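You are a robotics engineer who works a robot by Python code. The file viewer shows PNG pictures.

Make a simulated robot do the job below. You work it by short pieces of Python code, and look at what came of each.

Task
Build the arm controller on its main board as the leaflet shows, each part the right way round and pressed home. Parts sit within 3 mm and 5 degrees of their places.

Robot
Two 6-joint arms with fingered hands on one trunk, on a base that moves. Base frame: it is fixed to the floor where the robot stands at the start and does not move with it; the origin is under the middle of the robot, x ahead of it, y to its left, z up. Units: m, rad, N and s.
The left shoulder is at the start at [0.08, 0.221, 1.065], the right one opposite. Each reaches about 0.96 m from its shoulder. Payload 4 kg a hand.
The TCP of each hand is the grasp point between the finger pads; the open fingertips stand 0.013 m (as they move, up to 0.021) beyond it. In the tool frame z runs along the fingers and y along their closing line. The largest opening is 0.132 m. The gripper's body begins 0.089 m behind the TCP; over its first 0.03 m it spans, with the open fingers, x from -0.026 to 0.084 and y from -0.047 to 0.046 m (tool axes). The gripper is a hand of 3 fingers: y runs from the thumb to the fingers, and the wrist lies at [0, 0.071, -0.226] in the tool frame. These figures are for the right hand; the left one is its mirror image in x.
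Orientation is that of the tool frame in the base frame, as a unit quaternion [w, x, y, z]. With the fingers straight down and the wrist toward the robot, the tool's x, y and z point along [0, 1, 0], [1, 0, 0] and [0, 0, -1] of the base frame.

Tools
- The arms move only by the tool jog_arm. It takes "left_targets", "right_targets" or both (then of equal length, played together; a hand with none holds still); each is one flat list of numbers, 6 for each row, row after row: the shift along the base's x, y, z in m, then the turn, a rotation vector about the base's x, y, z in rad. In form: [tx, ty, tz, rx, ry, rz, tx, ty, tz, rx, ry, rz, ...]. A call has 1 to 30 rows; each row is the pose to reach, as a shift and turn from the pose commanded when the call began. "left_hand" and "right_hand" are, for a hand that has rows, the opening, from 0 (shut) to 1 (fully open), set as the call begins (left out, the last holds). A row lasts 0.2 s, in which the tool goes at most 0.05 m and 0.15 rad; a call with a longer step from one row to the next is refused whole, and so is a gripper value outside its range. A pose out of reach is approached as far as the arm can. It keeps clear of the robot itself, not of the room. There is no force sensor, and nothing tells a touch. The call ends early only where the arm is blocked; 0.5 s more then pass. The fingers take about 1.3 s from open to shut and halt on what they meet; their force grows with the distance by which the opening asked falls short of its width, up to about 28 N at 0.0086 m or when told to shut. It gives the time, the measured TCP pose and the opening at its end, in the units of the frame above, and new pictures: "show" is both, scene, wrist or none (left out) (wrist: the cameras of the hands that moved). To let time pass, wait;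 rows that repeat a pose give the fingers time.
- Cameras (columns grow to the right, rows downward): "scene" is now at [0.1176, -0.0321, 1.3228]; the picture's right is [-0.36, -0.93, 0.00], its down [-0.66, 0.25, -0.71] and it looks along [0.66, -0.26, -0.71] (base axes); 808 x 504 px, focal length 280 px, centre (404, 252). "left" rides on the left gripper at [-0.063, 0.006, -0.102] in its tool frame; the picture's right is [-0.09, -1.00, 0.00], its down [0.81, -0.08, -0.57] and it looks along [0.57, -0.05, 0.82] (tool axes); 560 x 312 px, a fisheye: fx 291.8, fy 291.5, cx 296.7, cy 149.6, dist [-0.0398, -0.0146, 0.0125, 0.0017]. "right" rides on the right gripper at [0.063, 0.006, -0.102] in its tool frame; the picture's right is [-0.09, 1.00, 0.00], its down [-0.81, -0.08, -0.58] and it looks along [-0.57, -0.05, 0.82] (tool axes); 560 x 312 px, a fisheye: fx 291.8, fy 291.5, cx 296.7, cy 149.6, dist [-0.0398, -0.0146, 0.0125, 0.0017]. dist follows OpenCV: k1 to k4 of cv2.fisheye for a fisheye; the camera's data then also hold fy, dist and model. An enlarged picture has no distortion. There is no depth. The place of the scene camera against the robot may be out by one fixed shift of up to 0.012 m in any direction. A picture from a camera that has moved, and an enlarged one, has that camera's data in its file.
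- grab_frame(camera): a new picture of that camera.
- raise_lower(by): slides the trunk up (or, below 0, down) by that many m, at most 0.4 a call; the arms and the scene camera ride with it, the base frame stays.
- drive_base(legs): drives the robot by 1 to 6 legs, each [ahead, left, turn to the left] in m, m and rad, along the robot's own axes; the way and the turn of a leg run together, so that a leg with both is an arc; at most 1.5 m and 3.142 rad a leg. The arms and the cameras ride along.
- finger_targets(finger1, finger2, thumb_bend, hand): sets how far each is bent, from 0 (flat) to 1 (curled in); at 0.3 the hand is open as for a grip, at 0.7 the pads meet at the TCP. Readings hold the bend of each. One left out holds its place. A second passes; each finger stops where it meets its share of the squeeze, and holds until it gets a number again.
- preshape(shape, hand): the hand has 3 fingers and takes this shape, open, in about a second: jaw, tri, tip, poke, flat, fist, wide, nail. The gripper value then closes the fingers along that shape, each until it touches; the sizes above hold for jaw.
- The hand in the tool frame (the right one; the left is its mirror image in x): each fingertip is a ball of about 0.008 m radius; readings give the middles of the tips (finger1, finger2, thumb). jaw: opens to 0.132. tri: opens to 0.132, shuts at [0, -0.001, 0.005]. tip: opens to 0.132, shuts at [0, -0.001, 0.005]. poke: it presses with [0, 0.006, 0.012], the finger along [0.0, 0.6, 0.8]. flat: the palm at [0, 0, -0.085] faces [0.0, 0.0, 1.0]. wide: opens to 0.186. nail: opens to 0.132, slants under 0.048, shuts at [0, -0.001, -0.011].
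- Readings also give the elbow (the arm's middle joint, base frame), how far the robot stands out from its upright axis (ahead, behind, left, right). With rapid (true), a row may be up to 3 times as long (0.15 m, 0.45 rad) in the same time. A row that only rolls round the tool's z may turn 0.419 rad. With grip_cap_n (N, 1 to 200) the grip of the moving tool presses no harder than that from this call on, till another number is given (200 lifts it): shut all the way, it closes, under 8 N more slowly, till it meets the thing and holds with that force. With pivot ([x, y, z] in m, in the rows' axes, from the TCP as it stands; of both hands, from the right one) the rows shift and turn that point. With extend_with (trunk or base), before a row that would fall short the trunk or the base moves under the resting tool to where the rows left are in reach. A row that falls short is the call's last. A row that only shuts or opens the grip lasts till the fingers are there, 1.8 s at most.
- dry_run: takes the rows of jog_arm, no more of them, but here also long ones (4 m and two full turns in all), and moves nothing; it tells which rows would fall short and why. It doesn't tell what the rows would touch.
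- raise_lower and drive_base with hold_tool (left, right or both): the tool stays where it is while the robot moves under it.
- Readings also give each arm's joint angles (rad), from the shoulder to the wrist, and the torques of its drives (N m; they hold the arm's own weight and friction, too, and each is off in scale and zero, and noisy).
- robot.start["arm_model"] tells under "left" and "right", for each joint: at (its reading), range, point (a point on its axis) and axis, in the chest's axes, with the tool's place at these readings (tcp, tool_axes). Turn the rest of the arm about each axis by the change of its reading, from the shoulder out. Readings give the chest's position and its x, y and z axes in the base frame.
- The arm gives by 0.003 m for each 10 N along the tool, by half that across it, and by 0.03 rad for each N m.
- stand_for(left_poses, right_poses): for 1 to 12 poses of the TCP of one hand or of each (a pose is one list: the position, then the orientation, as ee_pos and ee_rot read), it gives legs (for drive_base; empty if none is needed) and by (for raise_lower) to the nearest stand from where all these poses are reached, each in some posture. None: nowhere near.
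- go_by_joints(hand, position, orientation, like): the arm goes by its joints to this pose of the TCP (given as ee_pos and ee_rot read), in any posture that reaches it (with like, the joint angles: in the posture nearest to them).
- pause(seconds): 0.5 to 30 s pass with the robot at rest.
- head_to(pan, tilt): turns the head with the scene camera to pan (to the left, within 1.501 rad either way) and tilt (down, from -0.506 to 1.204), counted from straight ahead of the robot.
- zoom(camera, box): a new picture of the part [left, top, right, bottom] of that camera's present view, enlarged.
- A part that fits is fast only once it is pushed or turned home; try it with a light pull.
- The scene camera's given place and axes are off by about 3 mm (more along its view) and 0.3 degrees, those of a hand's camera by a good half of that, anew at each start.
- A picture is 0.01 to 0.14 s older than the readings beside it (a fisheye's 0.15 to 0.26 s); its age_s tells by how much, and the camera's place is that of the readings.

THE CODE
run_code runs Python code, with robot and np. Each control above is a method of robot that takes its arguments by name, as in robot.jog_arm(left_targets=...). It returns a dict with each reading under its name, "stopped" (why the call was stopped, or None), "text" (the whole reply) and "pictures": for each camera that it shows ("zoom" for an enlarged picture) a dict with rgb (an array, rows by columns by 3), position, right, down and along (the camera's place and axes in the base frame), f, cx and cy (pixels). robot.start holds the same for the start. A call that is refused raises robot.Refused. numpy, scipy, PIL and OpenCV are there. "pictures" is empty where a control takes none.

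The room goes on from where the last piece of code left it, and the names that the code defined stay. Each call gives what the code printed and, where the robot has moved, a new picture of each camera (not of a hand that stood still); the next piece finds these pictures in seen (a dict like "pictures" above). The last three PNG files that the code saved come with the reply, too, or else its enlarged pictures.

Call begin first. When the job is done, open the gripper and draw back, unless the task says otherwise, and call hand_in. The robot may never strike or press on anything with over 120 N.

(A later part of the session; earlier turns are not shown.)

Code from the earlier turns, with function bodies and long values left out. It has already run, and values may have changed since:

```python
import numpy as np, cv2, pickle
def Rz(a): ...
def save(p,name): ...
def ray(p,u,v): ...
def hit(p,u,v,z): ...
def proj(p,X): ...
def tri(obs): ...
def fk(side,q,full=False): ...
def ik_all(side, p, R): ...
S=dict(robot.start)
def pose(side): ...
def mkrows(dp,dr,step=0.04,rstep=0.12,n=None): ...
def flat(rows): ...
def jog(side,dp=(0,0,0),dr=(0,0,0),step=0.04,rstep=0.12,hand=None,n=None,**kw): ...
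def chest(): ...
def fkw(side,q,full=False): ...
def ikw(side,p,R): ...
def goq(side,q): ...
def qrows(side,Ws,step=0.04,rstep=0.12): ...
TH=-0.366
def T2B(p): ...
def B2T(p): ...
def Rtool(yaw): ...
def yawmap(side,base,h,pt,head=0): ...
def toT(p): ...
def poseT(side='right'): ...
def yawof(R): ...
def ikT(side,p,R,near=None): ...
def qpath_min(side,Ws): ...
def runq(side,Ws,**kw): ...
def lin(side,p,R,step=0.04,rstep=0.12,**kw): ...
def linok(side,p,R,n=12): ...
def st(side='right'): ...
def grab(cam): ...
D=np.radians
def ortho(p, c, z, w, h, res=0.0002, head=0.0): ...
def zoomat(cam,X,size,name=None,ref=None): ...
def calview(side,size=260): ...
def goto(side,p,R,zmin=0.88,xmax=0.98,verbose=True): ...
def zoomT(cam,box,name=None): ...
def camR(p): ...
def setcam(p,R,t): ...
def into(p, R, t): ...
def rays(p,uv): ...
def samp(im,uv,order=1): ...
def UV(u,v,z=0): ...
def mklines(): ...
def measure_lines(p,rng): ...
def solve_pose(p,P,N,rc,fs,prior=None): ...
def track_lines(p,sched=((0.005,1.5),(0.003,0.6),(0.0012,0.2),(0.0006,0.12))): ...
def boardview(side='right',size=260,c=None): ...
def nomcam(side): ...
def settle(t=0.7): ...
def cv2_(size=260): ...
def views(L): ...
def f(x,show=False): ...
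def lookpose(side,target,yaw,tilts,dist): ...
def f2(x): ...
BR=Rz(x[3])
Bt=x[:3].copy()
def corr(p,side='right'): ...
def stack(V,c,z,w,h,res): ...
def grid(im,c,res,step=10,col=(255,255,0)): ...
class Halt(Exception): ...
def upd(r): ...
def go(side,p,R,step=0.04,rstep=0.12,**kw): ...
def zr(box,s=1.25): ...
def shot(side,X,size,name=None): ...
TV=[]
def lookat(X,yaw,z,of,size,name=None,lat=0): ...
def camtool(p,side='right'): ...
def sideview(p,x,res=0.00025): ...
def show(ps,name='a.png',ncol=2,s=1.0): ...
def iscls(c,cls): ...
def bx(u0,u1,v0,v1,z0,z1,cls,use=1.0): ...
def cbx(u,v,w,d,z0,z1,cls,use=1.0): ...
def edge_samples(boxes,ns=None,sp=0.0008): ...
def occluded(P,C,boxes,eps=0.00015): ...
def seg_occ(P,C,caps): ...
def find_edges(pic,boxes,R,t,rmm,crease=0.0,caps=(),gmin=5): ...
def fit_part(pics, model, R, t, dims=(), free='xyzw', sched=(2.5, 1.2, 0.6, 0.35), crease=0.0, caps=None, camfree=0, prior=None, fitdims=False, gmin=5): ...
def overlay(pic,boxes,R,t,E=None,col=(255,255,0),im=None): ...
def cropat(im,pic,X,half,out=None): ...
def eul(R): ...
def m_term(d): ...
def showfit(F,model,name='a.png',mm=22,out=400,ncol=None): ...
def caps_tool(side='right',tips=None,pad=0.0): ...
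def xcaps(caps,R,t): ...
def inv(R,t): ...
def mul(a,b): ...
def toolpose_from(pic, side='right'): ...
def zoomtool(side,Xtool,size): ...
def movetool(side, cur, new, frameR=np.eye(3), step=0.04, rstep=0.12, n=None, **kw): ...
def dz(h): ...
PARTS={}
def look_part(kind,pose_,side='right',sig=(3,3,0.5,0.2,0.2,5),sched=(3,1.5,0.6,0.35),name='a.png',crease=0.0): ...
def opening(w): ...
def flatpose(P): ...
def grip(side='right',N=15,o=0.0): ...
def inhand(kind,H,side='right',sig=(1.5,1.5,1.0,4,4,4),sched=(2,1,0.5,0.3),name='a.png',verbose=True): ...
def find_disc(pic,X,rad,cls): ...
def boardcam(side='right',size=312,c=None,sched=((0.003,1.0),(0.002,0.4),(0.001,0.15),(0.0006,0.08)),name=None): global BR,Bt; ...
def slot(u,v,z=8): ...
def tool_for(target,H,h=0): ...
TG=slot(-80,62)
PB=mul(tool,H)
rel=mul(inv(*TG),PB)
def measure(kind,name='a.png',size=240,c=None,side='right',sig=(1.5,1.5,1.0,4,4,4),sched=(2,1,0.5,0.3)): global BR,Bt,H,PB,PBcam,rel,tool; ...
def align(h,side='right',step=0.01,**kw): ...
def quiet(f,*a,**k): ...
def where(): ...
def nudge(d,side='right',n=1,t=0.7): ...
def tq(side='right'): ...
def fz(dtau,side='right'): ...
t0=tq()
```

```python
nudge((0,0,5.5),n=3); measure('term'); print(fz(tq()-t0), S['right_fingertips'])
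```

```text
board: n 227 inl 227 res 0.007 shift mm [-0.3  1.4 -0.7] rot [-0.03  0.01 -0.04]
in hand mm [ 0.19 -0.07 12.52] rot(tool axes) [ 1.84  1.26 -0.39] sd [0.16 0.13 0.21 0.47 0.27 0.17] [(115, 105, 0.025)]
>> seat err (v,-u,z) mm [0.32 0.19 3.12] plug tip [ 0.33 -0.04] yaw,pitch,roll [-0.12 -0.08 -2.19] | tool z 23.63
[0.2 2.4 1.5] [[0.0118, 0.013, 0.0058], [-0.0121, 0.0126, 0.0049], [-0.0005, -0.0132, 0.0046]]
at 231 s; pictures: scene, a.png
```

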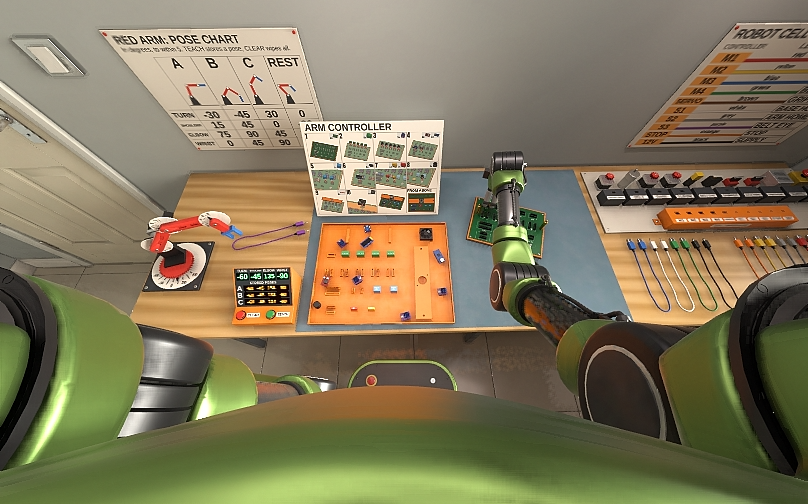

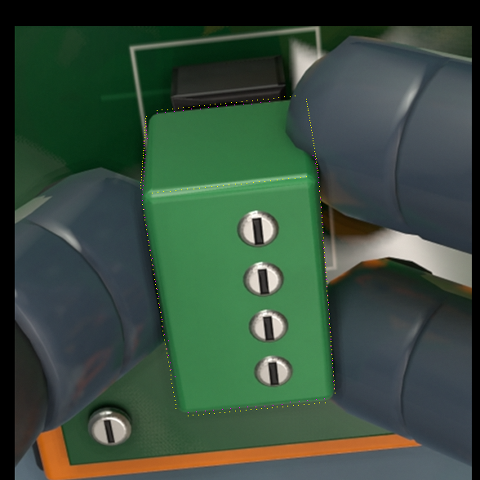

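```python
jog('right',hand=opening(0.027)); settle(); nudge((0,0,45),n=3)
r=upd(robot.preshape(shape='poke',hand='right')); settle(); print(S['right_fingertips'],S['right_bend'],S['right_grip_width'])
def check_part(kind,PBguess,name='a.png',side='right',sig=(1,1,3,3,3,3),size=240,c=None,sched=(2.5,1.2,0.5,0.3),usecaps=True):
    P=PARTS[kind]
    if c is None: c=PBguess[1]*[0.6,1,0]+np.array([0,-0.02,0])
    pb,_=boardcam(side,size,c); tl=toolpose_from(pb,side); Hh=mul(inv(*tl),PBguess)
    raw=zoomtool(side,Hh[1]+Hh[0][:,2]*P['mid'],P['size']); pic=setcam(raw,camR(pb),pb['position'])
    F=fit_part([pic],P['model'],PBguess[0],PBguess[1],dims=P['dims'],free='xyzabw',sched=sched,caps=[xcaps(caps_tool(side,pad=0.0005),*tl)] if usecaps else None,prior=(PBguess[0],PBguess[1],np.array(sig,float)),crease=P.get('crease',0))
    rel=mul(inv(*TG),(F['R'],F['t'])); print('>> seat err',(rel[1]*1e3).round(2),'ypr',eul(rel[0]).round(2),F['stat'],'sd',F['sd'].round(2),'| tool',(tl[1]*1e3).round(2))
    if name: showfit(F,P['model'],name,mm=P.get('mm',24),out=480)
    return (F['R'],F['t']),tl,F
PB1,tool,F=check_part('term',PB,usecaps=False)
```

```text
[[0.0117, 0.014, -0.0218], [-0.0122, 0.0135, -0.0223], [-0.0003, 0.0271, -0.0143]] [0.75, 0.74, 0.77] 0.0
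board: n 307 inl 307 res 0.006 shift mm [ 1.   1.  -0.8] rot [ 0.04  0.   -0.06]
>> seat err [0.14 0.32 2.89] ypr [-0.06  0.43 -2.58] [(126, 123, 0.014)] sd [0.09 0.13 0.28 0.26 0.34 0.16] | tool [61.66 80.12 67.29]
at 237 s; pictures: scene, right, a.png
```

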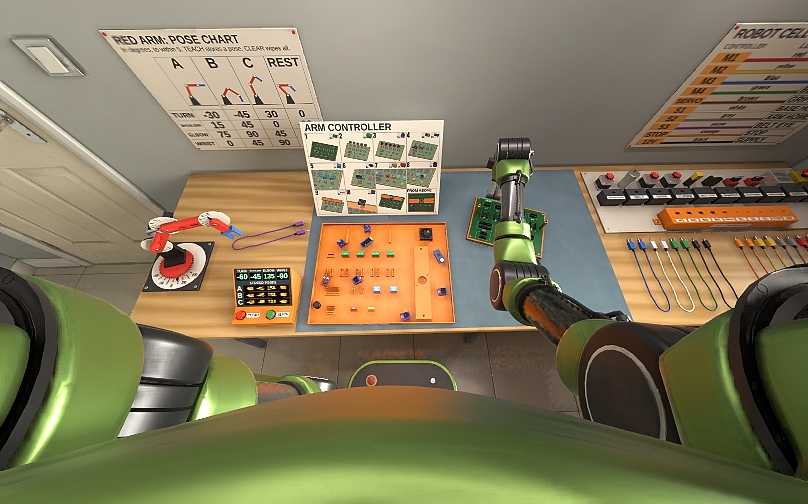

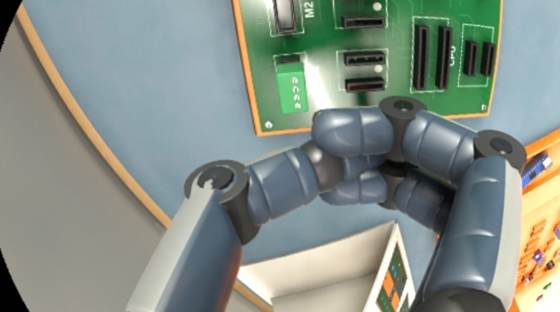

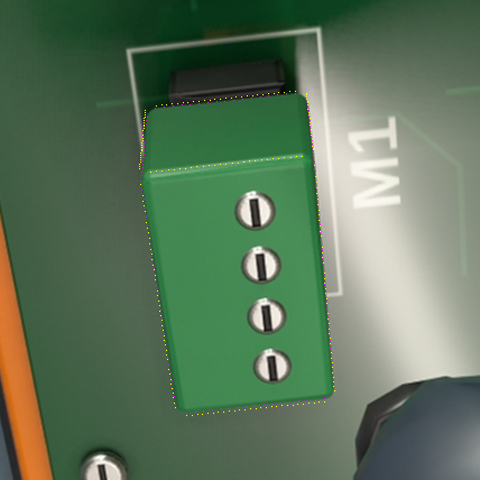

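```python
settle(2); print(S['right_fingertips'],S['right_bend'],S['right_grip_width'],S['right_shape'])
r=upd(robot.preshape(shape='poke',hand='right')); settle(2); print(S['right_fingertips'],S['right_bend'],S['right_grip_width']); print(r['text'][-300:])
save(grab('right'),'a.png')
```

```text
[[0.0117, 0.014, -0.0218], [-0.0122, 0.0135, -0.0223], [-0.0003, 0.0271, -0.0143]] [0.75, 0.74, 0.77] 0.0 poke
[[0.0117, 0.014, -0.0218], [-0.0122, 0.0135, -0.0223], [-0.0003, 0.0271, -0.0143]] [0.75, 0.74, 0.77] 0.0
.0519]
trunk travel left (down, up): [-0.617, 0.223]
robot x, y, heading: [0.1895, -0.0736, -0.37]
stands out: [0.745, 0.29, 0.725, 0.384]
chest position: [0.1903, -0.072, 1.3641]
chest axes: [[0.9332, -0.3594, -0.0019], [0.3594, 0.9332, -0.0002], [0.0019, -0.0005, 1.0]]
head pan, tilt: [0.0, 1.098]
at 242 s; pictures: scene, a.png
```

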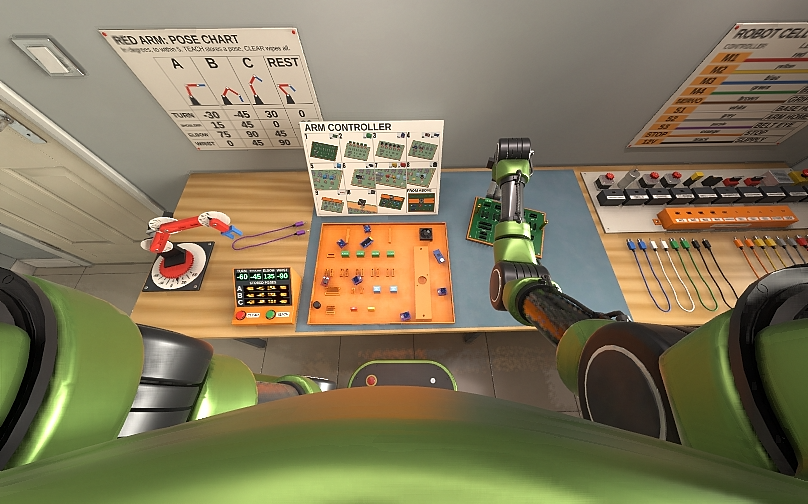

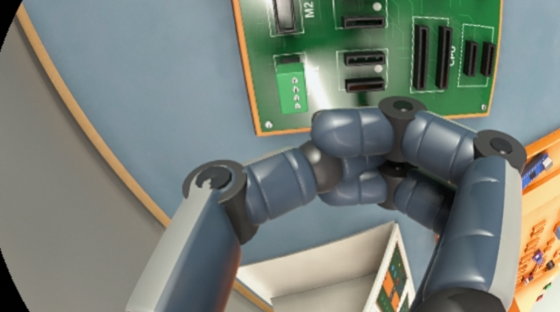

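```python
nudge((0,0,20))
r=upd(robot.preshape(shape='jaw',hand='right')); settle(1); print(S['right_fingertips'],S['right_bend'],S['right_grip_width'])
jog('right',hand=1.0,grip_cap_n=200); settle()
r=upd(robot.preshape(shape='poke',hand='right')); settle(1.5); print(S['right_fingertips'],S['right_bend'],S['right_grip_width'])
```

```text
[[0.0127, 0.0742, 0.0046], [-0.0121, 0.0741, 0.0058], [-0.0004, -0.0754, 0.004]] [0.3, 0.3, 0.28] 0.1316
[[0.0119, 0.0146, -0.0228], [-0.0123, 0.0153, -0.0218], [0.0006, 0.0272, -0.0149]] [0.75, 0.75, 0.76] 0.0
at 249 s; pictures: scene, right
```

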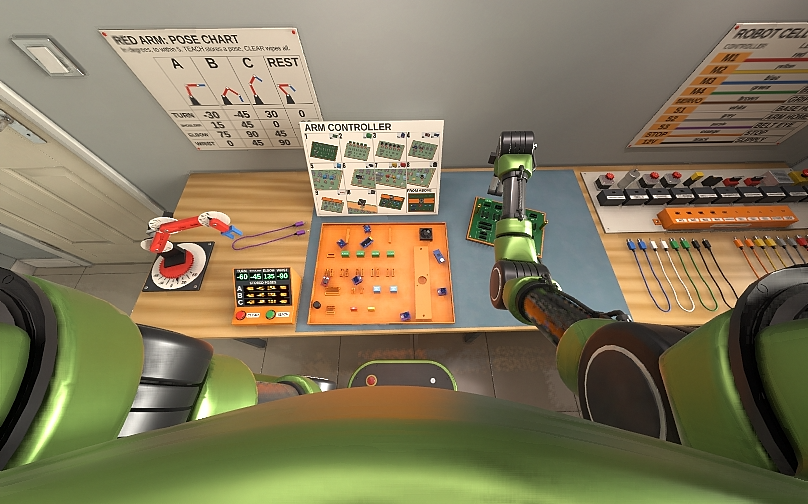

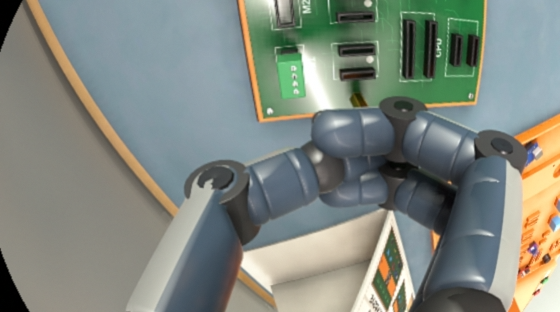

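```python
jog('right',hand=0.0); settle(1.5); print('poke0',S['right_fingertips'],S['right_bend'],S['right_grip_width']); a=grab('right')
upd(robot.preshape(shape='jaw',hand='right')); settle(0.5)
jog('right',hand=0.02); settle(1); print('jaw',S['right_fingertips'],S['right_bend'],S['right_grip_width']); b=grab('right')
show([a,b])
```

```text
poke0 [[0.0119, 0.0146, -0.0228], [-0.0123, 0.0153, -0.0218], [0.0006, 0.0272, -0.0149]] [0.75, 0.75, 0.76] 0.0
jaw [[0.0119, 0.0091, 0.0047], [-0.0117, 0.0091, 0.0051], [-0.0004, -0.0103, 0.0044]] [0.69, 0.69, 0.69] 0.0035
at 259 s; pictures: scene, right, a.png
```

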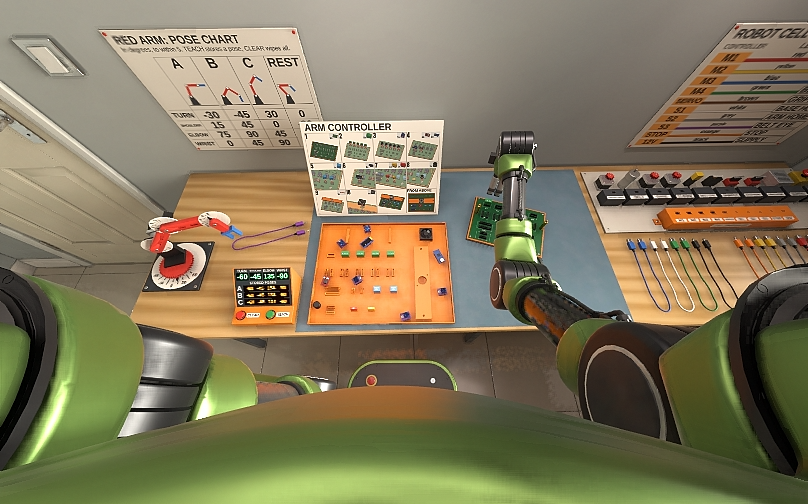

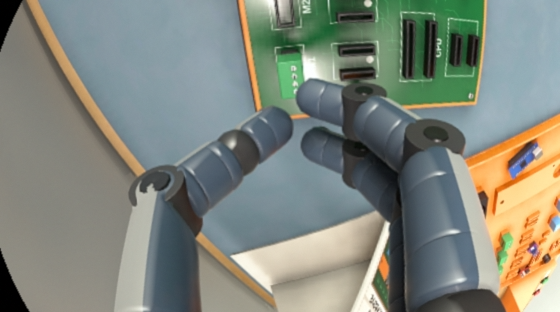

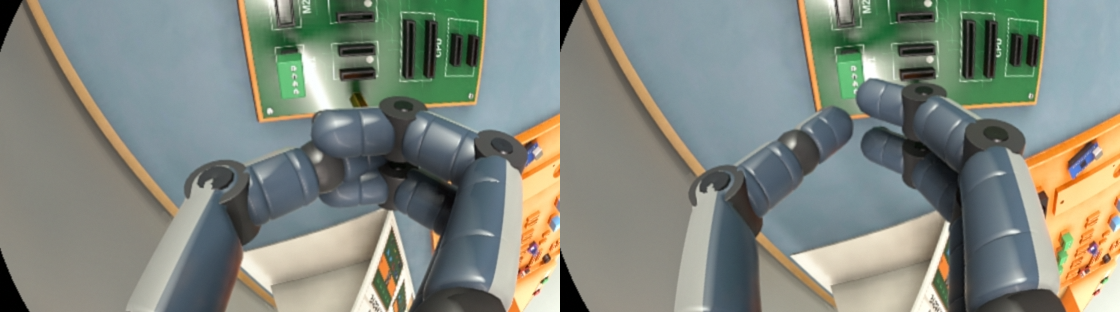

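```python
jog('right',hand=0.0); settle(1); print(S['right_fingertips'])
def toolB(c=None,side='right',size=240):
    pb,_=quiet(boardcam,side,size,TG[1]*[0.6,1,0]+np.array([0,-0.02,0]) if c is None else c); return toolpose_from(pb,side)
tool=toolB(); tgt=(Rtool(np.pi),TG[1]+[0,0,0.016+0.011+0.008])
movetool('right',tool,tgt,BR,step=0.015); settle(); tool=toolB(); print(tool[1]*1e3); t0=tq(); zc=tool[1][2]*1e3
for d in [6,4,4]:
    nudge((0,0,-d),n=3); zc-=d; tool=toolB(); print('cmd %.1f'%zc,(tool[1]*1e3).round(2),fz(tq()-t0),S['right_fingertips'])
save(zoomtool('right',[0,0,0.015],120),'a.png')
```

```text
[[0.0124, 0.0006, 0.0031], [-0.012, 0.0008, 0.0023], [0.0, 0.0009, 0.0003]]
[62.63   80.7177 43.8549]
cmd 37.9 [62.87 79.84 39.77] [-0.6 -1.   3. ] [[0.0118, 0.0007, 0.0033], [-0.012, 0.0008, 0.0023], [0.0, 0.0009, 0.0003]]
cmd 33.9 [64.61 79.77 38.44] [ 2.1 -2.4  4.8] [[0.0126, -0.0005, 0.0024], [-0.0126, -0.0004, 0.0028], [0.0, 0.0009, 0.0003]]
cmd 29.9 [65.78 79.91 37.6 ] [ 2.  -4.2  9.3] [[0.0126, -0.0005, 0.0024], [-0.0126, -0.0004, 0.0028], [0.0, 0.0009, 0.0003]]
at 267 s; pictures: scene, right, a.png
```

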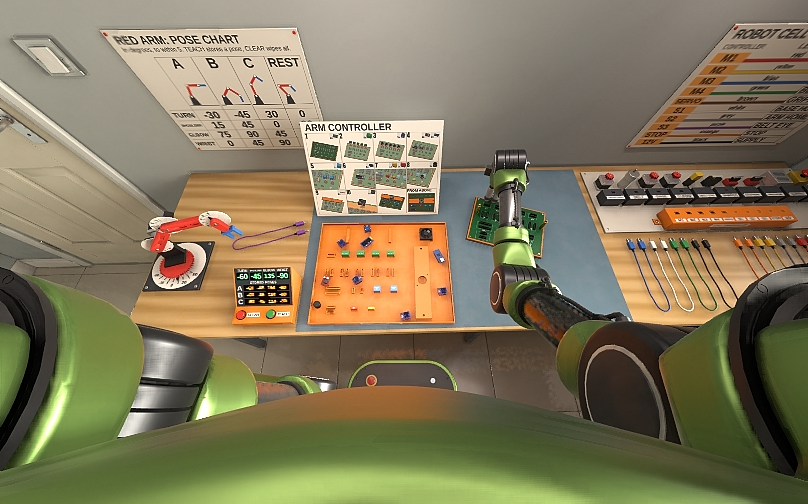

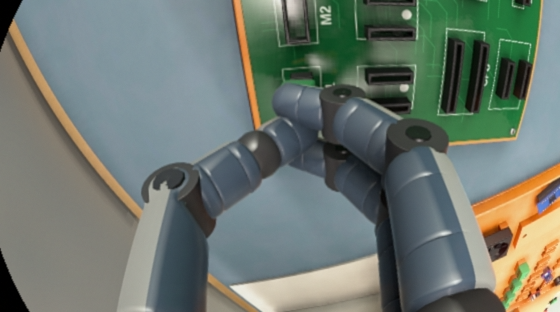

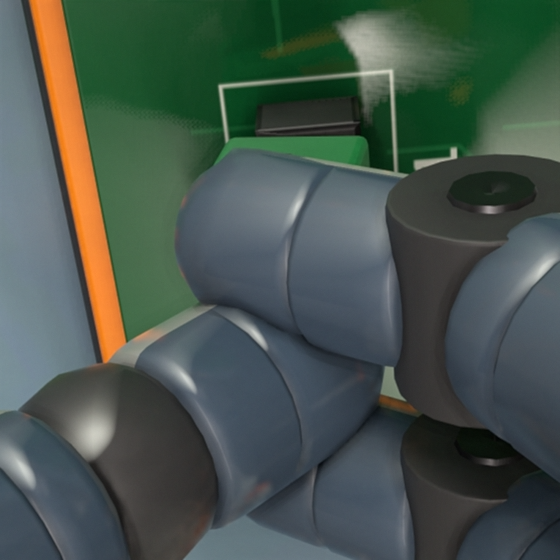

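```python
print(eul(tool[0]@Rtool(np.pi).T)); st(); print(tq(),t0)
nudge((0,0,16),n=4); tool=toolB(); print(tool[1]*1e3,eul(tool[0]@Rtool(np.pi).T)); st()
nudge((0,0,15),n=1); jog('right',hand=0.3); settle()
PB1,tool,F=check_part('term',PB1)
```

```text
[-0.0676 -0.3311 -0.1668]
right T [ 0.8939 -0.3023  0.8309] yaw 162.82 tilt 0.36 q [0.106, 0.475, 0.0, 1.232, -0.148, -1.018, -2.918] w 0.0 t 267.0
[-2.78  7.25 -0.54  1.22  1.14 -0.86  0.29] [-0.45 13.98 -0.74  6.08 -0.1   0.73  0.06]
[62.7681 80.0965 45.6492] [-0.0615  0.266   0.0079]
right T [ 0.893  -0.3011  0.8388] yaw 162.77 tilt 0.23 q [0.106, 0.468, 0.0, 1.271, -0.141, -1.056, -2.923] w 0.0 t 268.9
board: n 257 inl 257 res 0.007 shift mm [-0.4 -0.5 -0. ] rot [-0.06 -0.11 -0.04]
>> seat err [1.09 0.42 1.68] ypr [ 0.02  8.84 -1.04] [(126, 126, 0.026)] sd [0.05 0.13 0.27 0.25 0.19 0.16] | tool [62.66 80.36 60.74]
at 272 s; pictures: scene, right, a.png
```

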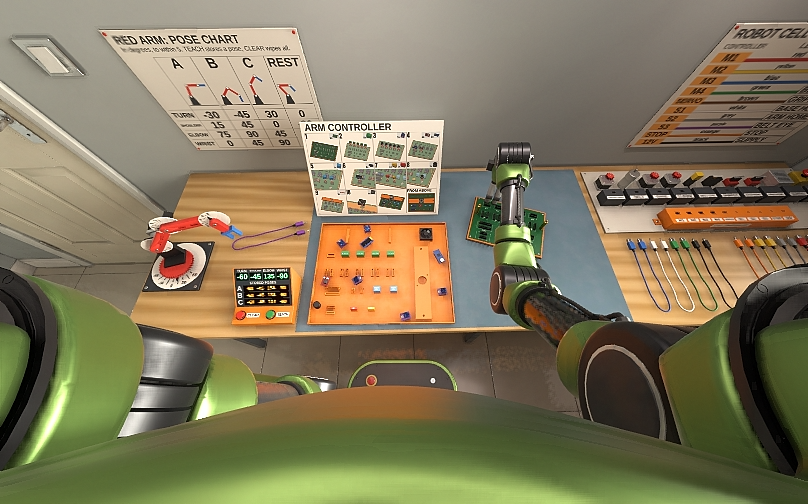

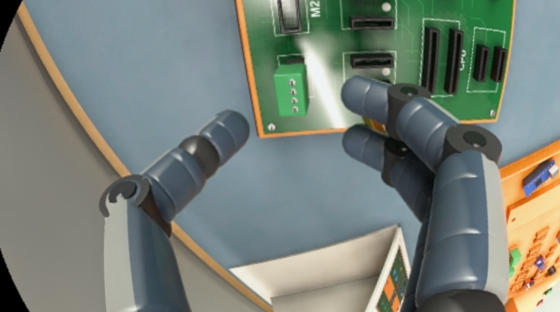

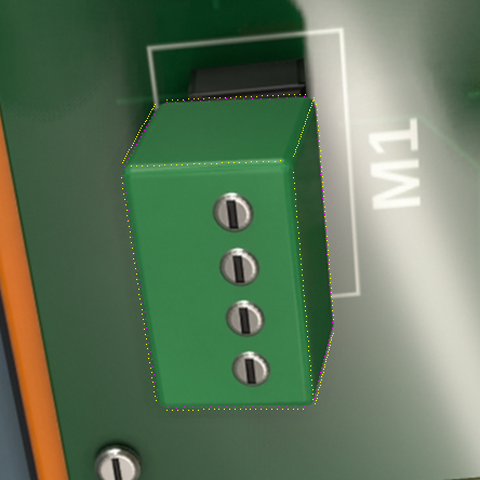

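```python
jog('right',hand=opening(0.029)); settle(0.5)
tgt=(Rtool(np.pi),TG[1]+[0.0025,0,0.0017+0.0145])
movetool('right',tool,(tgt[0],tgt[1]+[0,0,0.015]),BR,step=0.015); jog('right',[0,0,-0.015],n=2); settle()
grip(N=22); tool=toolB(); H=mul(inv(*tool),PB1); measure('term',None); t0=tq()
nudge((-2.5,0,0),n=2); measure('term'); print(fz(tq()-t0))
```

```text
grip w 0.0127 [[0.0118, 0.0136, 0.0056], [-0.0115, 0.0141, 0.0051], [0.0002, -0.013, 0.0025]]
board: n 234 inl 233 res 0.007 shift mm [-0.2  0.7 -0.6] rot [-0.04  0.    0.04]
in hand mm [-0.25  1.36 12.98] rot(tool axes) [-4.16  1.14  0.39] sd [0.16 0.08 0.23 0.31 0.26 0.18] [(96, 73, 0.024)]
>> seat err (v,-u,z) mm [0.56 0.33 2.61] plug tip [0.13 0.22] yaw,pitch,roll [-0.46  4.13 -1.02] | tool z 23.59
board: n 226 inl 226 res 0.006 shift mm [ 1.   0.4 -0.2] rot [ 0.01 -0.04  0.05]
in hand mm [-0.25  0.62 13.06] rot(tool axes) [-1.89  1.09  0.38] sd [0.17 0.09 0.23 0.33 0.27 0.18] [(94, 69, 0.029)]
>> seat err (v,-u,z) mm [0.31 0.3  2.77] plug tip [0.13 0.21] yaw,pitch,roll [-0.45  1.66 -0.96] | tool z 23.83
[ 3.6 -1.2  0.8]
at 279 s; pictures: scene, right, a.png
```

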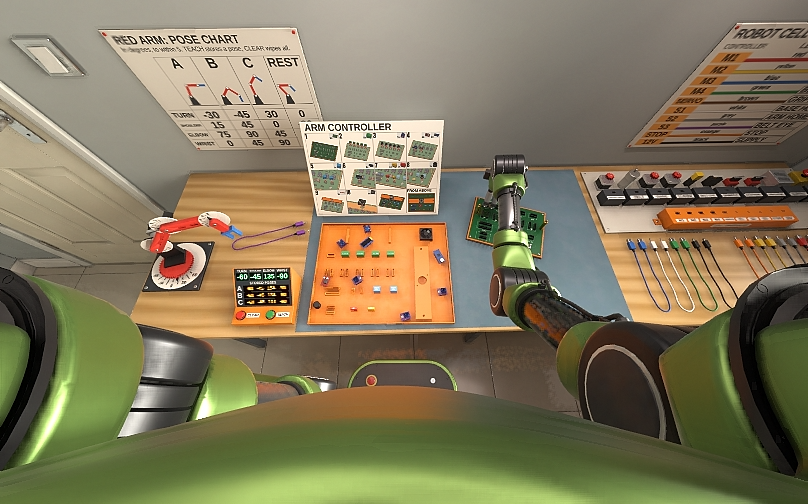

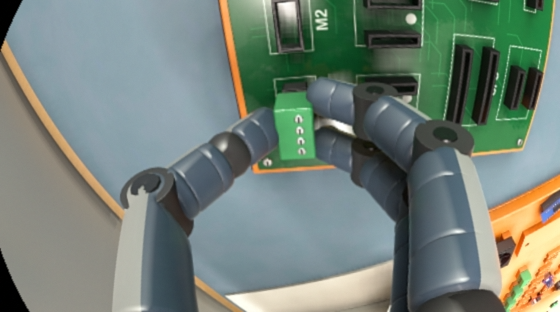

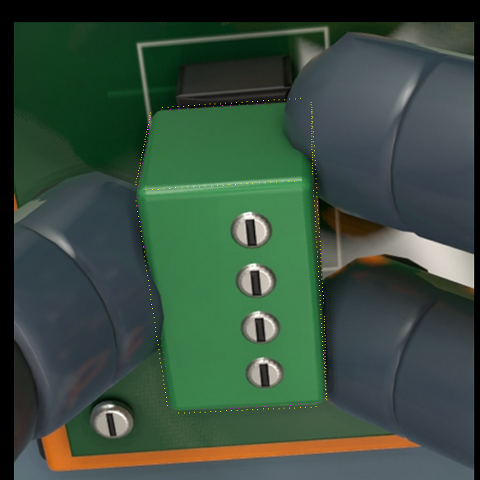

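```python
zc=tool[1][2]*1e3; tot=np.zeros(3)
for i in range(4):
    d=np.array([-1.5,0,-3.]); nudge(d,n=2); tot+=d; quiet(measure,'term'); e=eul(rel[0])
    print(tot,'seat',(rel[1]*1e3).round(2),e.round(1),'tool',(tool[1]*1e3).round(1),eul(tool[0]@Rtool(np.pi).T).round(2),'H',(H[1]*1e3).round(1),'F',fz(tq()-t0))
    if rel[1][2]<0.0003 or abs(e[1])>5 or abs(e[2])>5: break
```

```text
[-1.5  0.  -3. ] seat [0.18 0.3  2.83] [-0.5  0.8 -0.8] tool [62.1 80.  23.5] [-0.05 -0.45  0.15] H [-0.3 -0.  12.7] F [ 8.8 -1.7  1. ]
[-3.  0. -6.] seat [0.03 0.3  2.69] [-0.3 -0.7 -0.5] tool [61.5 80.  23.2] [-0.05 -0.62  0.15] H [-0.3 -0.4 12.5] F [ 9.5 -2.2  3.2]
[-4.5  0.  -9. ] seat [0.08 0.35 1.76] [-0.3 -1.1 -0.5] tool [61.3 80.  22.2] [-0.04 -0.8   0.15] H [-0.4 -0.6 12.4] F [ 9.9 -2.7  6.4]
[ -6.   0. -12.] seat [ 0.04  0.25 -0.75] [-0.2 -0.6  0.1] tool [60.9 79.8 19.7] [-0.04 -0.93  0.17] H [-0.4 -0.9 12.5] F [13.  -4.2  4.4]
at 285 s; pictures: scene, right, a.png
```

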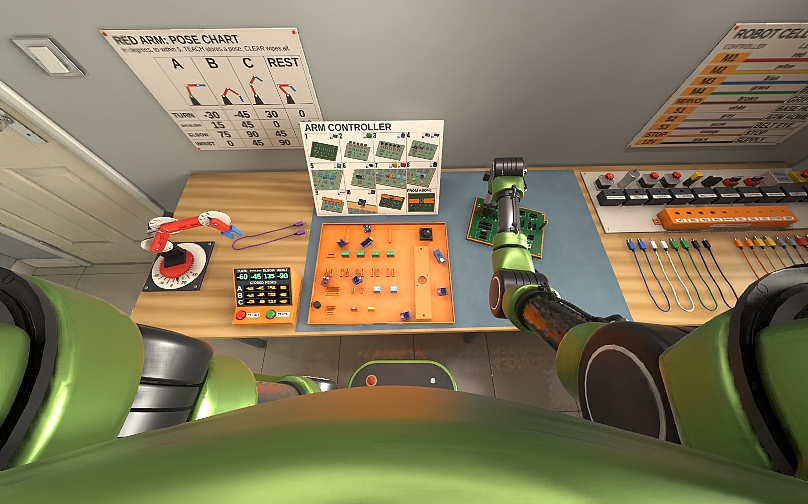

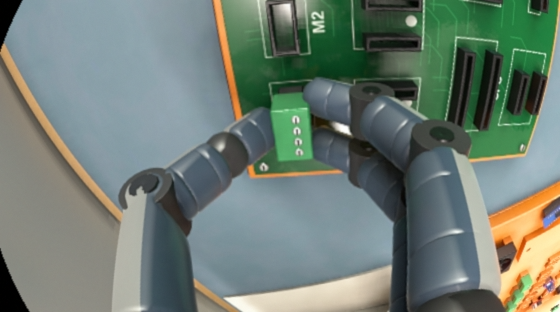

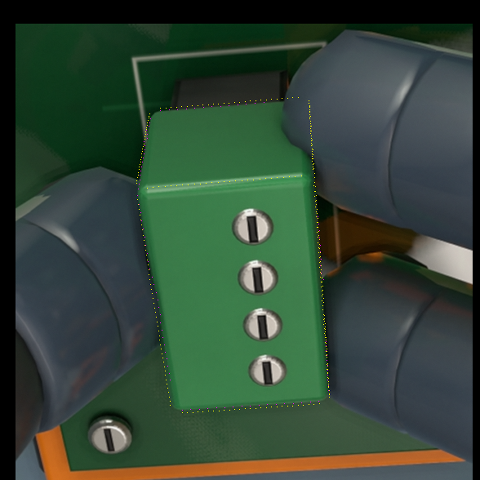

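```python
nudge((5.0,0,8.5),n=3); measure('term',None); 
nudge((0,0,2.0),n=1); measure('term',None); nudge((0,0,-2.0))
jog('right',hand=opening(0.03)); settle(0.5); nudge((0,0,35),n=3)
PB1,tool,F=check_part('term',TG)
```

```text
board: n 220 inl 220 res 0.007 shift mm [-0.5  1.1  0.4] rot [-0.09  0.03 -0.07]
in hand mm [-0.34 -0.68 13.02] rot(tool axes) [-0.19 -0.03  0.16] sd [0.16 0.08 0.23 0.28 0.27 0.17] [(96, 78, 0.026)]
>> seat err (v,-u,z) mm [ 0.07  0.16 -0.53] plug tip [0.08 0.18] yaw,pitch,roll [-0.22 -0.07  0.18] | tool z 20.49
board: n 219 inl 219 res 0.007 shift mm [-0.5  1.1  0.4] rot [-0.1   0.03 -0.07]
in hand mm [-0.55 -0.68 13.57] rot(tool axes) [-0.73 -0.15  0.16] sd [0.16 0.08 0.23 0.29 0.27 0.17] [(95, 74, 0.026)]
>> seat err (v,-u,z) mm [ 0.18  0.22 -0.68] plug tip [0.12 0.26] yaw,pitch,roll [-0.19  0.57  0.34] | tool z 20.89
board: n 272 inl 270 res 0.007 shift mm [ 1.3 -0.3 -0.8] rot [-0.13 -0.12 -0.15]
>> seat err [ 0.18  0.22 -1.01] ypr [-0.2   0.81  0.31] [(126, 125, 0.017)] sd [0.04 0.13 0.27 0.26 0.18 0.15] | tool [61.11 79.41 55.05]
at 292 s; pictures: scene, right, a.png
```

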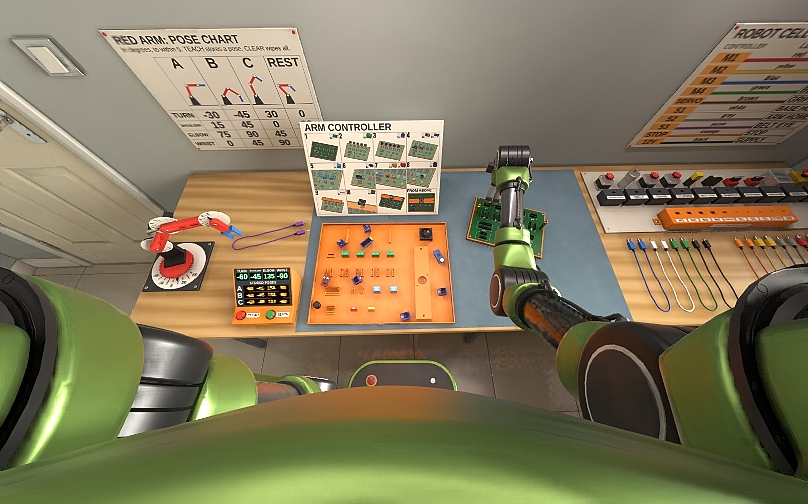

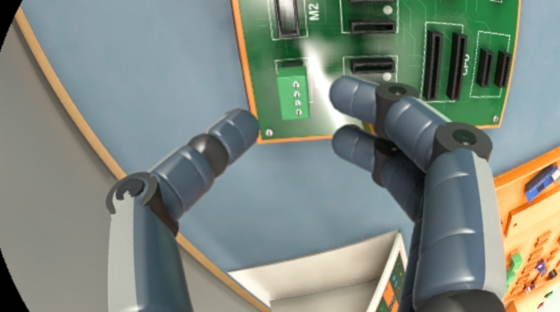

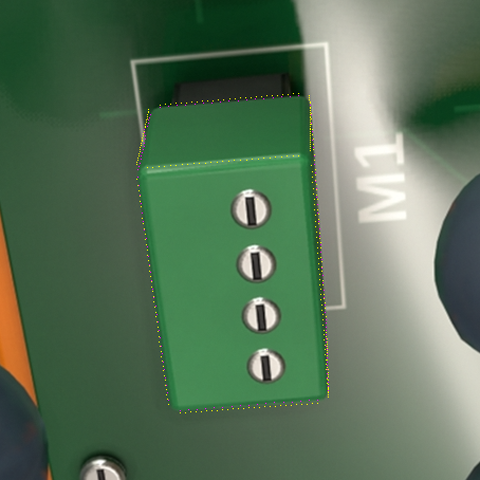

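```python
INST=[('term',slot(-80,62))]
def baseT(): b=S['robot x, y, heading']; return np.r_[B2T([b[0],b[1],0])[:2],b[2]-TH]
def margin_at(side,poses,dx,dy,dh,sgn=None):
    mm=9; s7=[]
    for R,p in poses:
        q,m=ikT(side,np.array(p)-[dx,dy,dh],R)
        if q is None: return -9
        mm=min(mm,m,(q[3]-0.45)*0.5); s7.append(np.sign(q[6]) if abs(q[6])>1.0 else 0)
    if (max(s7)>0 and min(s7)<0) or (sgn and any(s==-sgn for s in s7)): return -8
    return mm
def drive(dx,dy):
    b=baseT(); d=Rz(-b[2])@np.array([dx,dy,0]); r=upd(robot.drive_base(legs=[[float(d[0]),float(d[1]),0.0]]))
    if r['stopped']: raise Halt('base stopped')
    print('base',baseT())
def travel(p,R,z=0.90,side='right'):
    p0,R0=poseT(side)
    if p0[2]<z-0.003: go(side,[p0[0],p0[1],z],R0,step=0.025)
    p1=np.array([p[0],p[1],max(z,p[2])])
    if np.linalg.norm(p1-poseT(side)[0])>1.1: raise Halt('far')
    go(side,p1,R)
    if p[2]<p1[2]-0.002: go(side,p,R,step=0.025)
def pick_hover(kind,PT,extra=0.012,h=0.03,name='a.png',z=0.90):
    global PTc,tool
    P=PARTS[kind]; G=mul(PT,P['G']); jog('right',hand=opening(P['width']+extra),grip_cap_n=200)
    travel(G[1]+[0,0,h],G[0],z); settle()
    PTc,tool,F=look_part(kind,PT,name=name); return F
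def pick_down(kind,name='a.png'):
    global PTc,tool
    P=PARTS[kind]; G=mul(flatpose(PTc),P['G'])
    movetool('right',tool,(G[0],G[1]+[0,0,0.018]),step=0.015); jog('right',[0,0,-0.018],n=3); settle()
    PTc,tool,F=look_part(kind,flatpose(PTc),name=name,sig=(2,2,0.5,0.2,0.2,3),sched=(2,1,0.5,0.3))
    G=mul(flatpose(PTc),P['G'])
    if np.linalg.norm((G[1]-tool[1])*[1,1,0.7])>0.0009:
        movetool('right',tool,(tool[0],G[1])); settle(); PTc,tool,F=look_part(kind,flatpose(PTc),name=name,sig=(2,2,0.5,0.2,0.2,3),sched=(2,1,0.5,0.3))
    return F
def pick_lift(kind,N=20,name='a.png',sched=(2,1,0.5,0.3)):
    global H
    H=mul(inv(*tool),flatpose(PTc)); grip(N=N)
    jog('right',[0,0,0.012],step=0.003); jog('right',[0,0,0.03],step=0.015); settle(1.0)
    H,F=inhand(kind,H,name=name,sched=sched); return F
def TT(k): return (Rz(D(0.2)),np.array([0.6960,0.2286-0.048*k,0.7903]))
US=[-80,-40,0,40,80]
def plan_base(k):
    G=mul(TT(k),PARTS['term']['G']); Pp=mul(mul((BR,Bt),slot(US[k],62)),PARTS['term']['G'])
    poses=[G,(G[0],G[1]+[0,0,0.1]),Pp,(Pp[0],Pp[1]+[0,0,0.09])]
    L=[(round(margin_at('right',poses,0,dy,0,-1),3),round(dy,2)) for dy in np.arange(-0.12,0.021,0.02)]; print(L); return max(L)[1]
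nudge((0,0,50),n=2); dy=plan_base(1); drive(0,dy)
pick_hover('term',TT(1))
```

```text
[(np.float64(0.064), np.float64(-0.12)), (np.float64(0.154), np.float64(-0.1)), (np.float64(0.125), np.float64(-0.08)), (np.float64(0.089), np.float64(-0.06)), (np.float64(0.053), np.float64(-0.04)), (np.float64(0.017), np.float64(-0.02)), (np.float64(-0.019), np.float64(0.0)), (np.float64(-0.055), np.float64(0.02))]
base [ 0.1983 -0.1032 -0.007 ]
part T [0.6962 0.18   0.7901] [0.344  0.0171 0.1404] [(126, 116, 0.035)] | tool-grasp in part frame mm [ 0.56  2.29 28.89] deg [ 0.22 -0.27 -0.22]
at 303 s; pictures: scene, right, left, a.png
```

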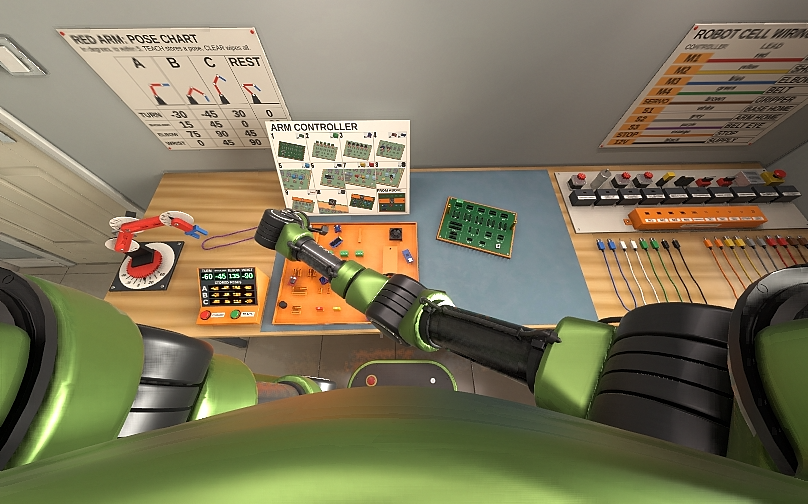

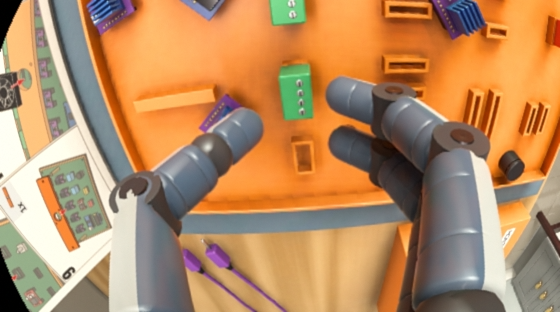

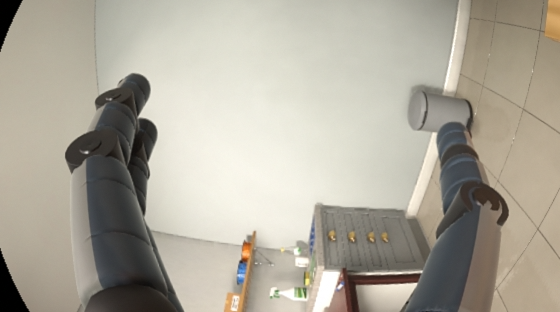

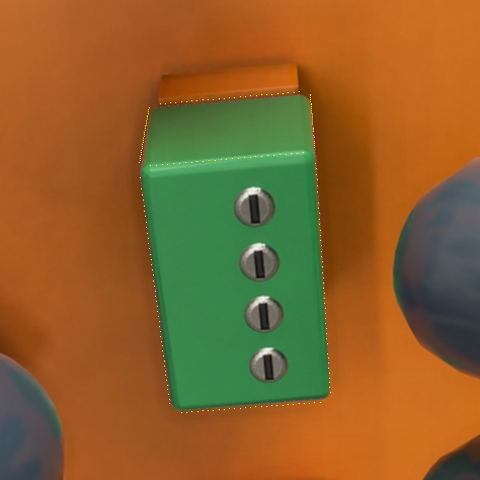

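```python
def carry(kind,h=0.03,z=0.90):
    Tt=mul((BR,Bt),tool_for(TG,H,h)); travel(Tt[1],Tt[0],z); settle()
def lineup(kind,h=0.0095,name='a.png',tol=0.35):
    # rotation first, then average the landing scatter with pure shifts
    global SERVO
    measure(kind,None); align(h+0.005); quiet(measure,kind,None)
    e=eul(rel[0]); 
    if np.abs(e).max()>0.7: align(h+0.005); quiet(measure,kind,None)
    cmd=np.zeros(3); obs=[]
    def err(): return (rel[1]+rel[0]@np.array([0,0,-0.005]))*1e3+[0,0,5]
    obs.append(err()-cmd)
    for hh in [h+0.002,h]:
        want=np.array([0,0,hh*1e3])-np.mean(obs,0); nudge(want-cmd); cmd=want; quiet(measure,kind,name if hh==h else None); obs.append(err()-cmd)
        print('  at',err().round(2),'ypr',eul(rel[0]).round(2))
    SERVO=np.mean(obs,0)+cmd; print('aim centre',SERVO.round(2))
def status(tag=''):
    print(tag,'seat',(rel[1]*1e3).round(2),'ypr',eul(rel[0]).round(1),'tool',(tool[1]*1e3).round(1),'H',(H[1]*1e3).round(1),'F',fz(tq()-t0))
def enter(kind,z=4.0,name='a.png'):
    global t0,ZC
    t0=tq(); nudge(np.array([0,0,z])-SERVO,n=3); ZC=z; quiet(measure,kind,name); status('enter')
def press(kind,steps=(3,3,3,2,2),lat=0.35,name='a.png',home=-0.1,maxtilt=4.5):
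    global ZC,LAT
    LAT=np.zeros(3); wy=tool[0][:,1]*[1,1,0]
    for d in steps:
        over=max(0,rel[1][2]*1e3-ZC+d); newlat=wy*lat*over
        nudge(newlat-LAT+[0,0,-d],n=2); LAT=newlat; ZC-=d; quiet(measure,kind,name); status('cmd %.1f'%ZC); e=eul(rel[0])
        if rel[1][2]*1e3<home: return True
        if np.abs(e[1:]).max()>maxtilt or np.abs(rel[1][:2]).max()>0.0012: raise Halt('tilt or offset')
    return False
def release(kind,extra=0.012,up=35,pull=True,name='a.png'):
    global PB1,tool
    z=rel[1][2]*1e3; nudge(-LAT+[0,0,z-ZC+(2.5 if pull else 0.3)],n=3)
    if pull: quiet(measure,kind,None); status('pull'); nudge((0,0,-2.2))
    jog('right',hand=opening(PARTS[kind]['width']+extra)); settle(0.5); nudge((0,0,up),n=3)
    PB1,tool,F=check_part(kind,PB,name=name)
pick_down('term',None); pick_lift('term',name=None); TG=slot(-40,62); carry('term'); lineup('term'); enter('term')
```

```text
part T [0.6964 0.1798 0.7909] [ 0.4157 -0.0513  0.0932] [(126, 114, 0.022)] | tool-grasp in part frame mm [ 0.39 -1.32  0.49] deg [-0.32 -0.13 -0.37]
part T [0.6958 0.1799 0.791 ] [ 0.4544 -0.0117  0.1152] [(126, 110, 0.025)] | tool-grasp in part frame mm [ 0.36 -0.21  0.33] deg [-0.29 -0.02 -0.29]
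grip w 0.0113 [[0.0116, 0.0135, 0.0052], [-0.0116, 0.0146, 0.0041], [0.0003, -0.0114, 0.0036]]
in hand mm [-0.27  1.29 12.78] rot(tool axes) [ 4.23 -0.33 -2.18] sd [0.15 0.11 0.21 0.41 0.27 0.17] [(114, 109, 0.019)]
board: n 304 inl 304 res 0.004 shift mm [-0.4  0.4  1.1] rot [ 0.07  0.   -0.06]
in hand mm [-0.52  0.39 12.89] rot(tool axes) [-0.23 -1.62 -2.05] sd [0.17 0.06 0.22 0.24 0.28 0.16] [(101, 100, 0.022)]
>> seat err (v,-u,z) mm [ 0.06  2.61 29.65] plug tip [-0.42  2.77] yaw,pitch,roll [-0.07  4.63  1.53] | tool z 50.47
  at [ 0.57  0.21 11.89] ypr [-0.07 -0.13 -0.07]
  at [0.34 0.43 9.02] ypr [-0.07 -0.14 -0.12]
aim centre [0.11 0.14 9.34]
enter seat [-0.08  0.07  5.24] ypr [ 0.1 -0.9 -0.5] tool [62.2 40.  25.9] H [-0.4  0.4 12.7] F [ 3.6 -0.3  0.1]
at 325 s; pictures: scene, right, a.png
```

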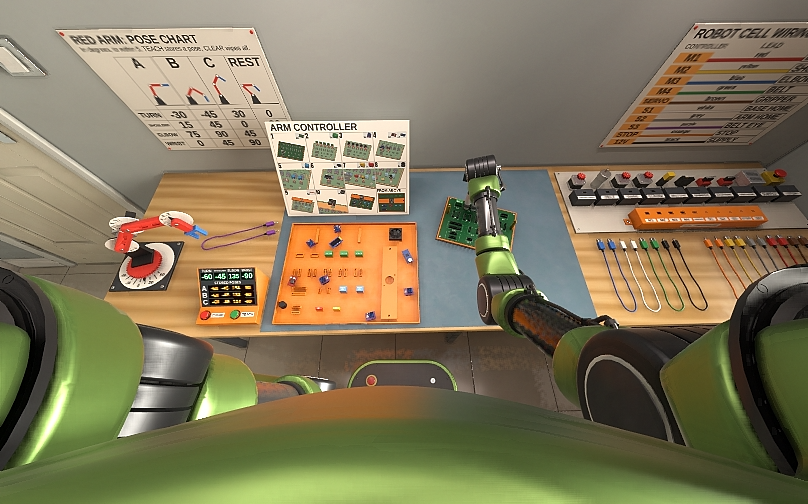

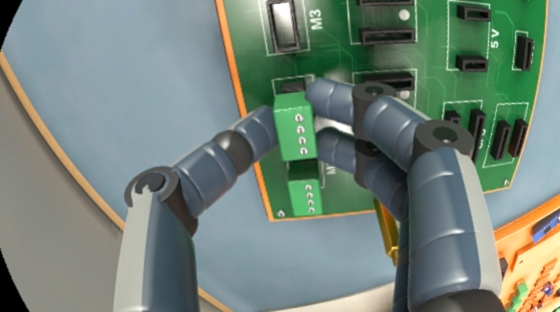

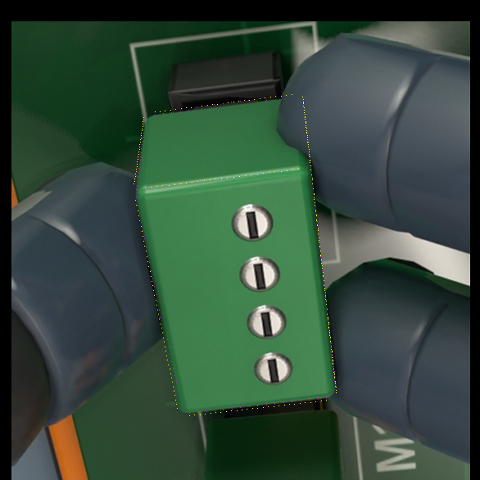

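```python
ok=press('term',steps=(3,3,3,2,2,2))
if ok: release('term')
```

```text
cmd 1.0 seat [-0.08  0.16  4.47] ypr [ 0.1 -1.5 -1.4] tool [62.  40.3 24.9] H [-0.2  0.2 12.4] F [ 3.9 -2.1  2.5]
cmd -2.0 seat [-0.05  0.32  3.02] ypr [ 0.1 -1.9 -1.3] tool [61.8 40.4 23.4] H [-0.3  0.  12.4] F [ 6.3 -2.5  2.9]
cmd -5.0 seat [-0.09  0.46  1.97] ypr [ 0.1 -2.4 -1.5] tool [61.7 40.6 21.7] H [-0.2 -0.1 11.8] F [ 3.6 -3.2  6.5]
cmd -7.0 seat [-0.03  0.38 -0.28] ypr [-0.1 -1.9 -0.5] tool [61.7 40.5 19.4] H [-0.2 -0.1 11.7] F [ 5.9 -2.3  5.4]
pull seat [-0.09  0.29 -0.07] ypr [-0.2 -1.8 -0.3] tool [61.7 40.4 20.4] H [-0.2 -0.2 12.5] F [ 4.9 -1.  -4.8]
board: n 351 inl 350 res 0.006 shift mm [ 0.7  0.5 -0.4] rot [ 0.06 -0.06 -0.08]
>> seat err [-0.01  0.27 -0.22] ypr [-0.15 -1.38 -0.75] [(126, 124, 0.029)] sd [0.1  0.16 0.31 0.32 0.36 0.16] | tool [62.07 39.89 55.67]
at 337 s; pictures: scene, right, a.png
```

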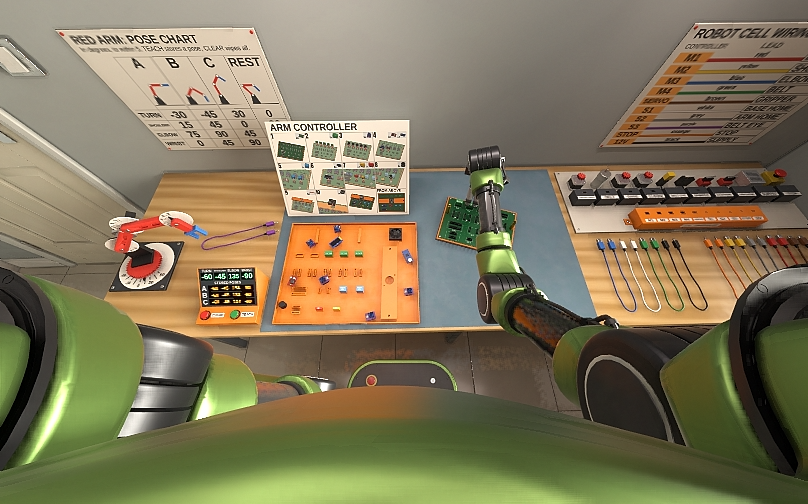

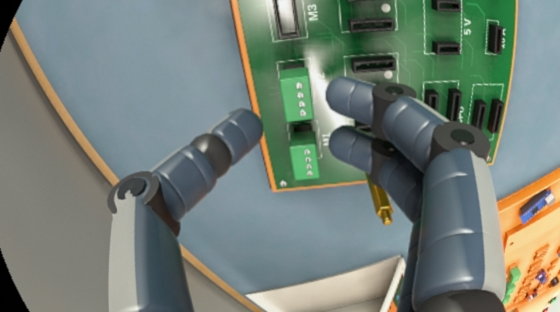

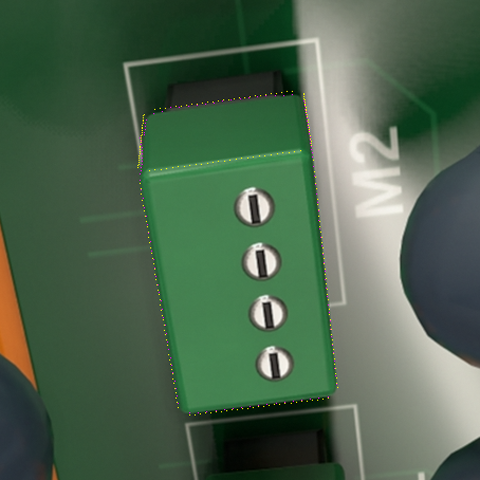

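```python
INST.append(('term',slot(-40,62)))
OC=[tri([(TV[0],*a),(TV[1],*b)])[0] for a,b in [((179,288),(203,221)),((289,273),(291,289)),((297,327),(251,330)),((192,340),(163,264))]]; print(np.array(OC))
def clearance(boxes_posed,tool,tips):
    best=(9,None)
    for ci,(a,b,r) in enumerate(xcaps(caps_tool(tips=tips),*tool)):
        pts=a+(b-a)*np.linspace(0,1,12)[:,None]
        for name,(R,t),boxes in boxes_posed:
            q=(pts-t)@R
            for lo,hi,_,_ in boxes:
                d=np.linalg.norm(np.maximum(np.maximum(lo-q,q-hi),0),axis=1).min()-r
                if d<best[0]: best=(d,name,ci)
    return (round(best[0]*1e3,1),)+best[1:]
def tips_for(w): y=w/2+0.008; return [[0.012,y,0.005],[-0.012,y,0.005],[0,-y-0.001,0.0042]]
c=np.mean(OC,0); du=OC[0]-OC[1]; OLED0=(Rz(np.arctan2(du[1],du[0])+np.pi/2),np.array([c[0],c[1],0.788]))
print(OLED0[1],eul(OLED0[0]))
for k in [2,3]: print(clearance([('oled',OLED0,[cbx(0,0,42,24,0,2,'blue'),cbx(0,0,40,14,2,7,'black')])],mul(TT(k),PARTS['term']['G']),tips_for(0.025)))
def press(kind,steps=(3,3,3,2,2,2),lat=0.3,name='a.png',home=0.2,maxtilt=4.5,extra=2):
    global ZC,LAT
    LAT=np.zeros(3); wy=tool[0][:,1]*[1,1,0]; seated=False; steps=list(steps)
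    while steps:
        d=steps.pop(0)
        over=max(0,rel[1][2]*1e3-ZC+d); newlat=wy*lat*over
        nudge(newlat-LAT+[0,0,-d],n=2); LAT=newlat; ZC-=d; quiet(measure,kind,name); status('cmd %.1f'%ZC); e=eul(rel[0])
        if seated: return True
        if np.abs(e[1:]).max()>maxtilt or np.abs(rel[1][:2]).max()>0.0012: raise Halt('tilt or offset')
        if rel[1][2]*1e3<home:
            seated=True; steps=[extra]
            if not extra: return True
    return False
def do_term(k):
    global TG
    nudge((0,0,50),n=2); dy=quiet(plan_base,k)
    if abs(dy)>0.015: drive(0,dy)
    pick_hover('term',TT(k),extra=0.010,name=None); pick_down('term',None); pick_lift('term',name=None); TG=slot(US[k],62); carry('term'); quiet(lineup,'term'); enter('term')
    if np.abs(rel[1][:2]).max()>0.0007 or rel[1][2]>0.0058: raise Halt('not entered')
    if press('term'): release('term'); INST.append(('term',TG))
```

```text
[[0.747  0.0937 0.7921]
 [0.718  0.1241 0.7915]
 [0.735  0.1406 0.7924]
 [0.7646 0.1095 0.7916]]
[0.7412 0.117  0.788 ] [43.5551  0.      0.    ]
(np.float64(0.8), 'oled', 6)
(np.float64(20.0), 'oled', 6)
at 337 s; pictures: none, as the robot has not moved
```

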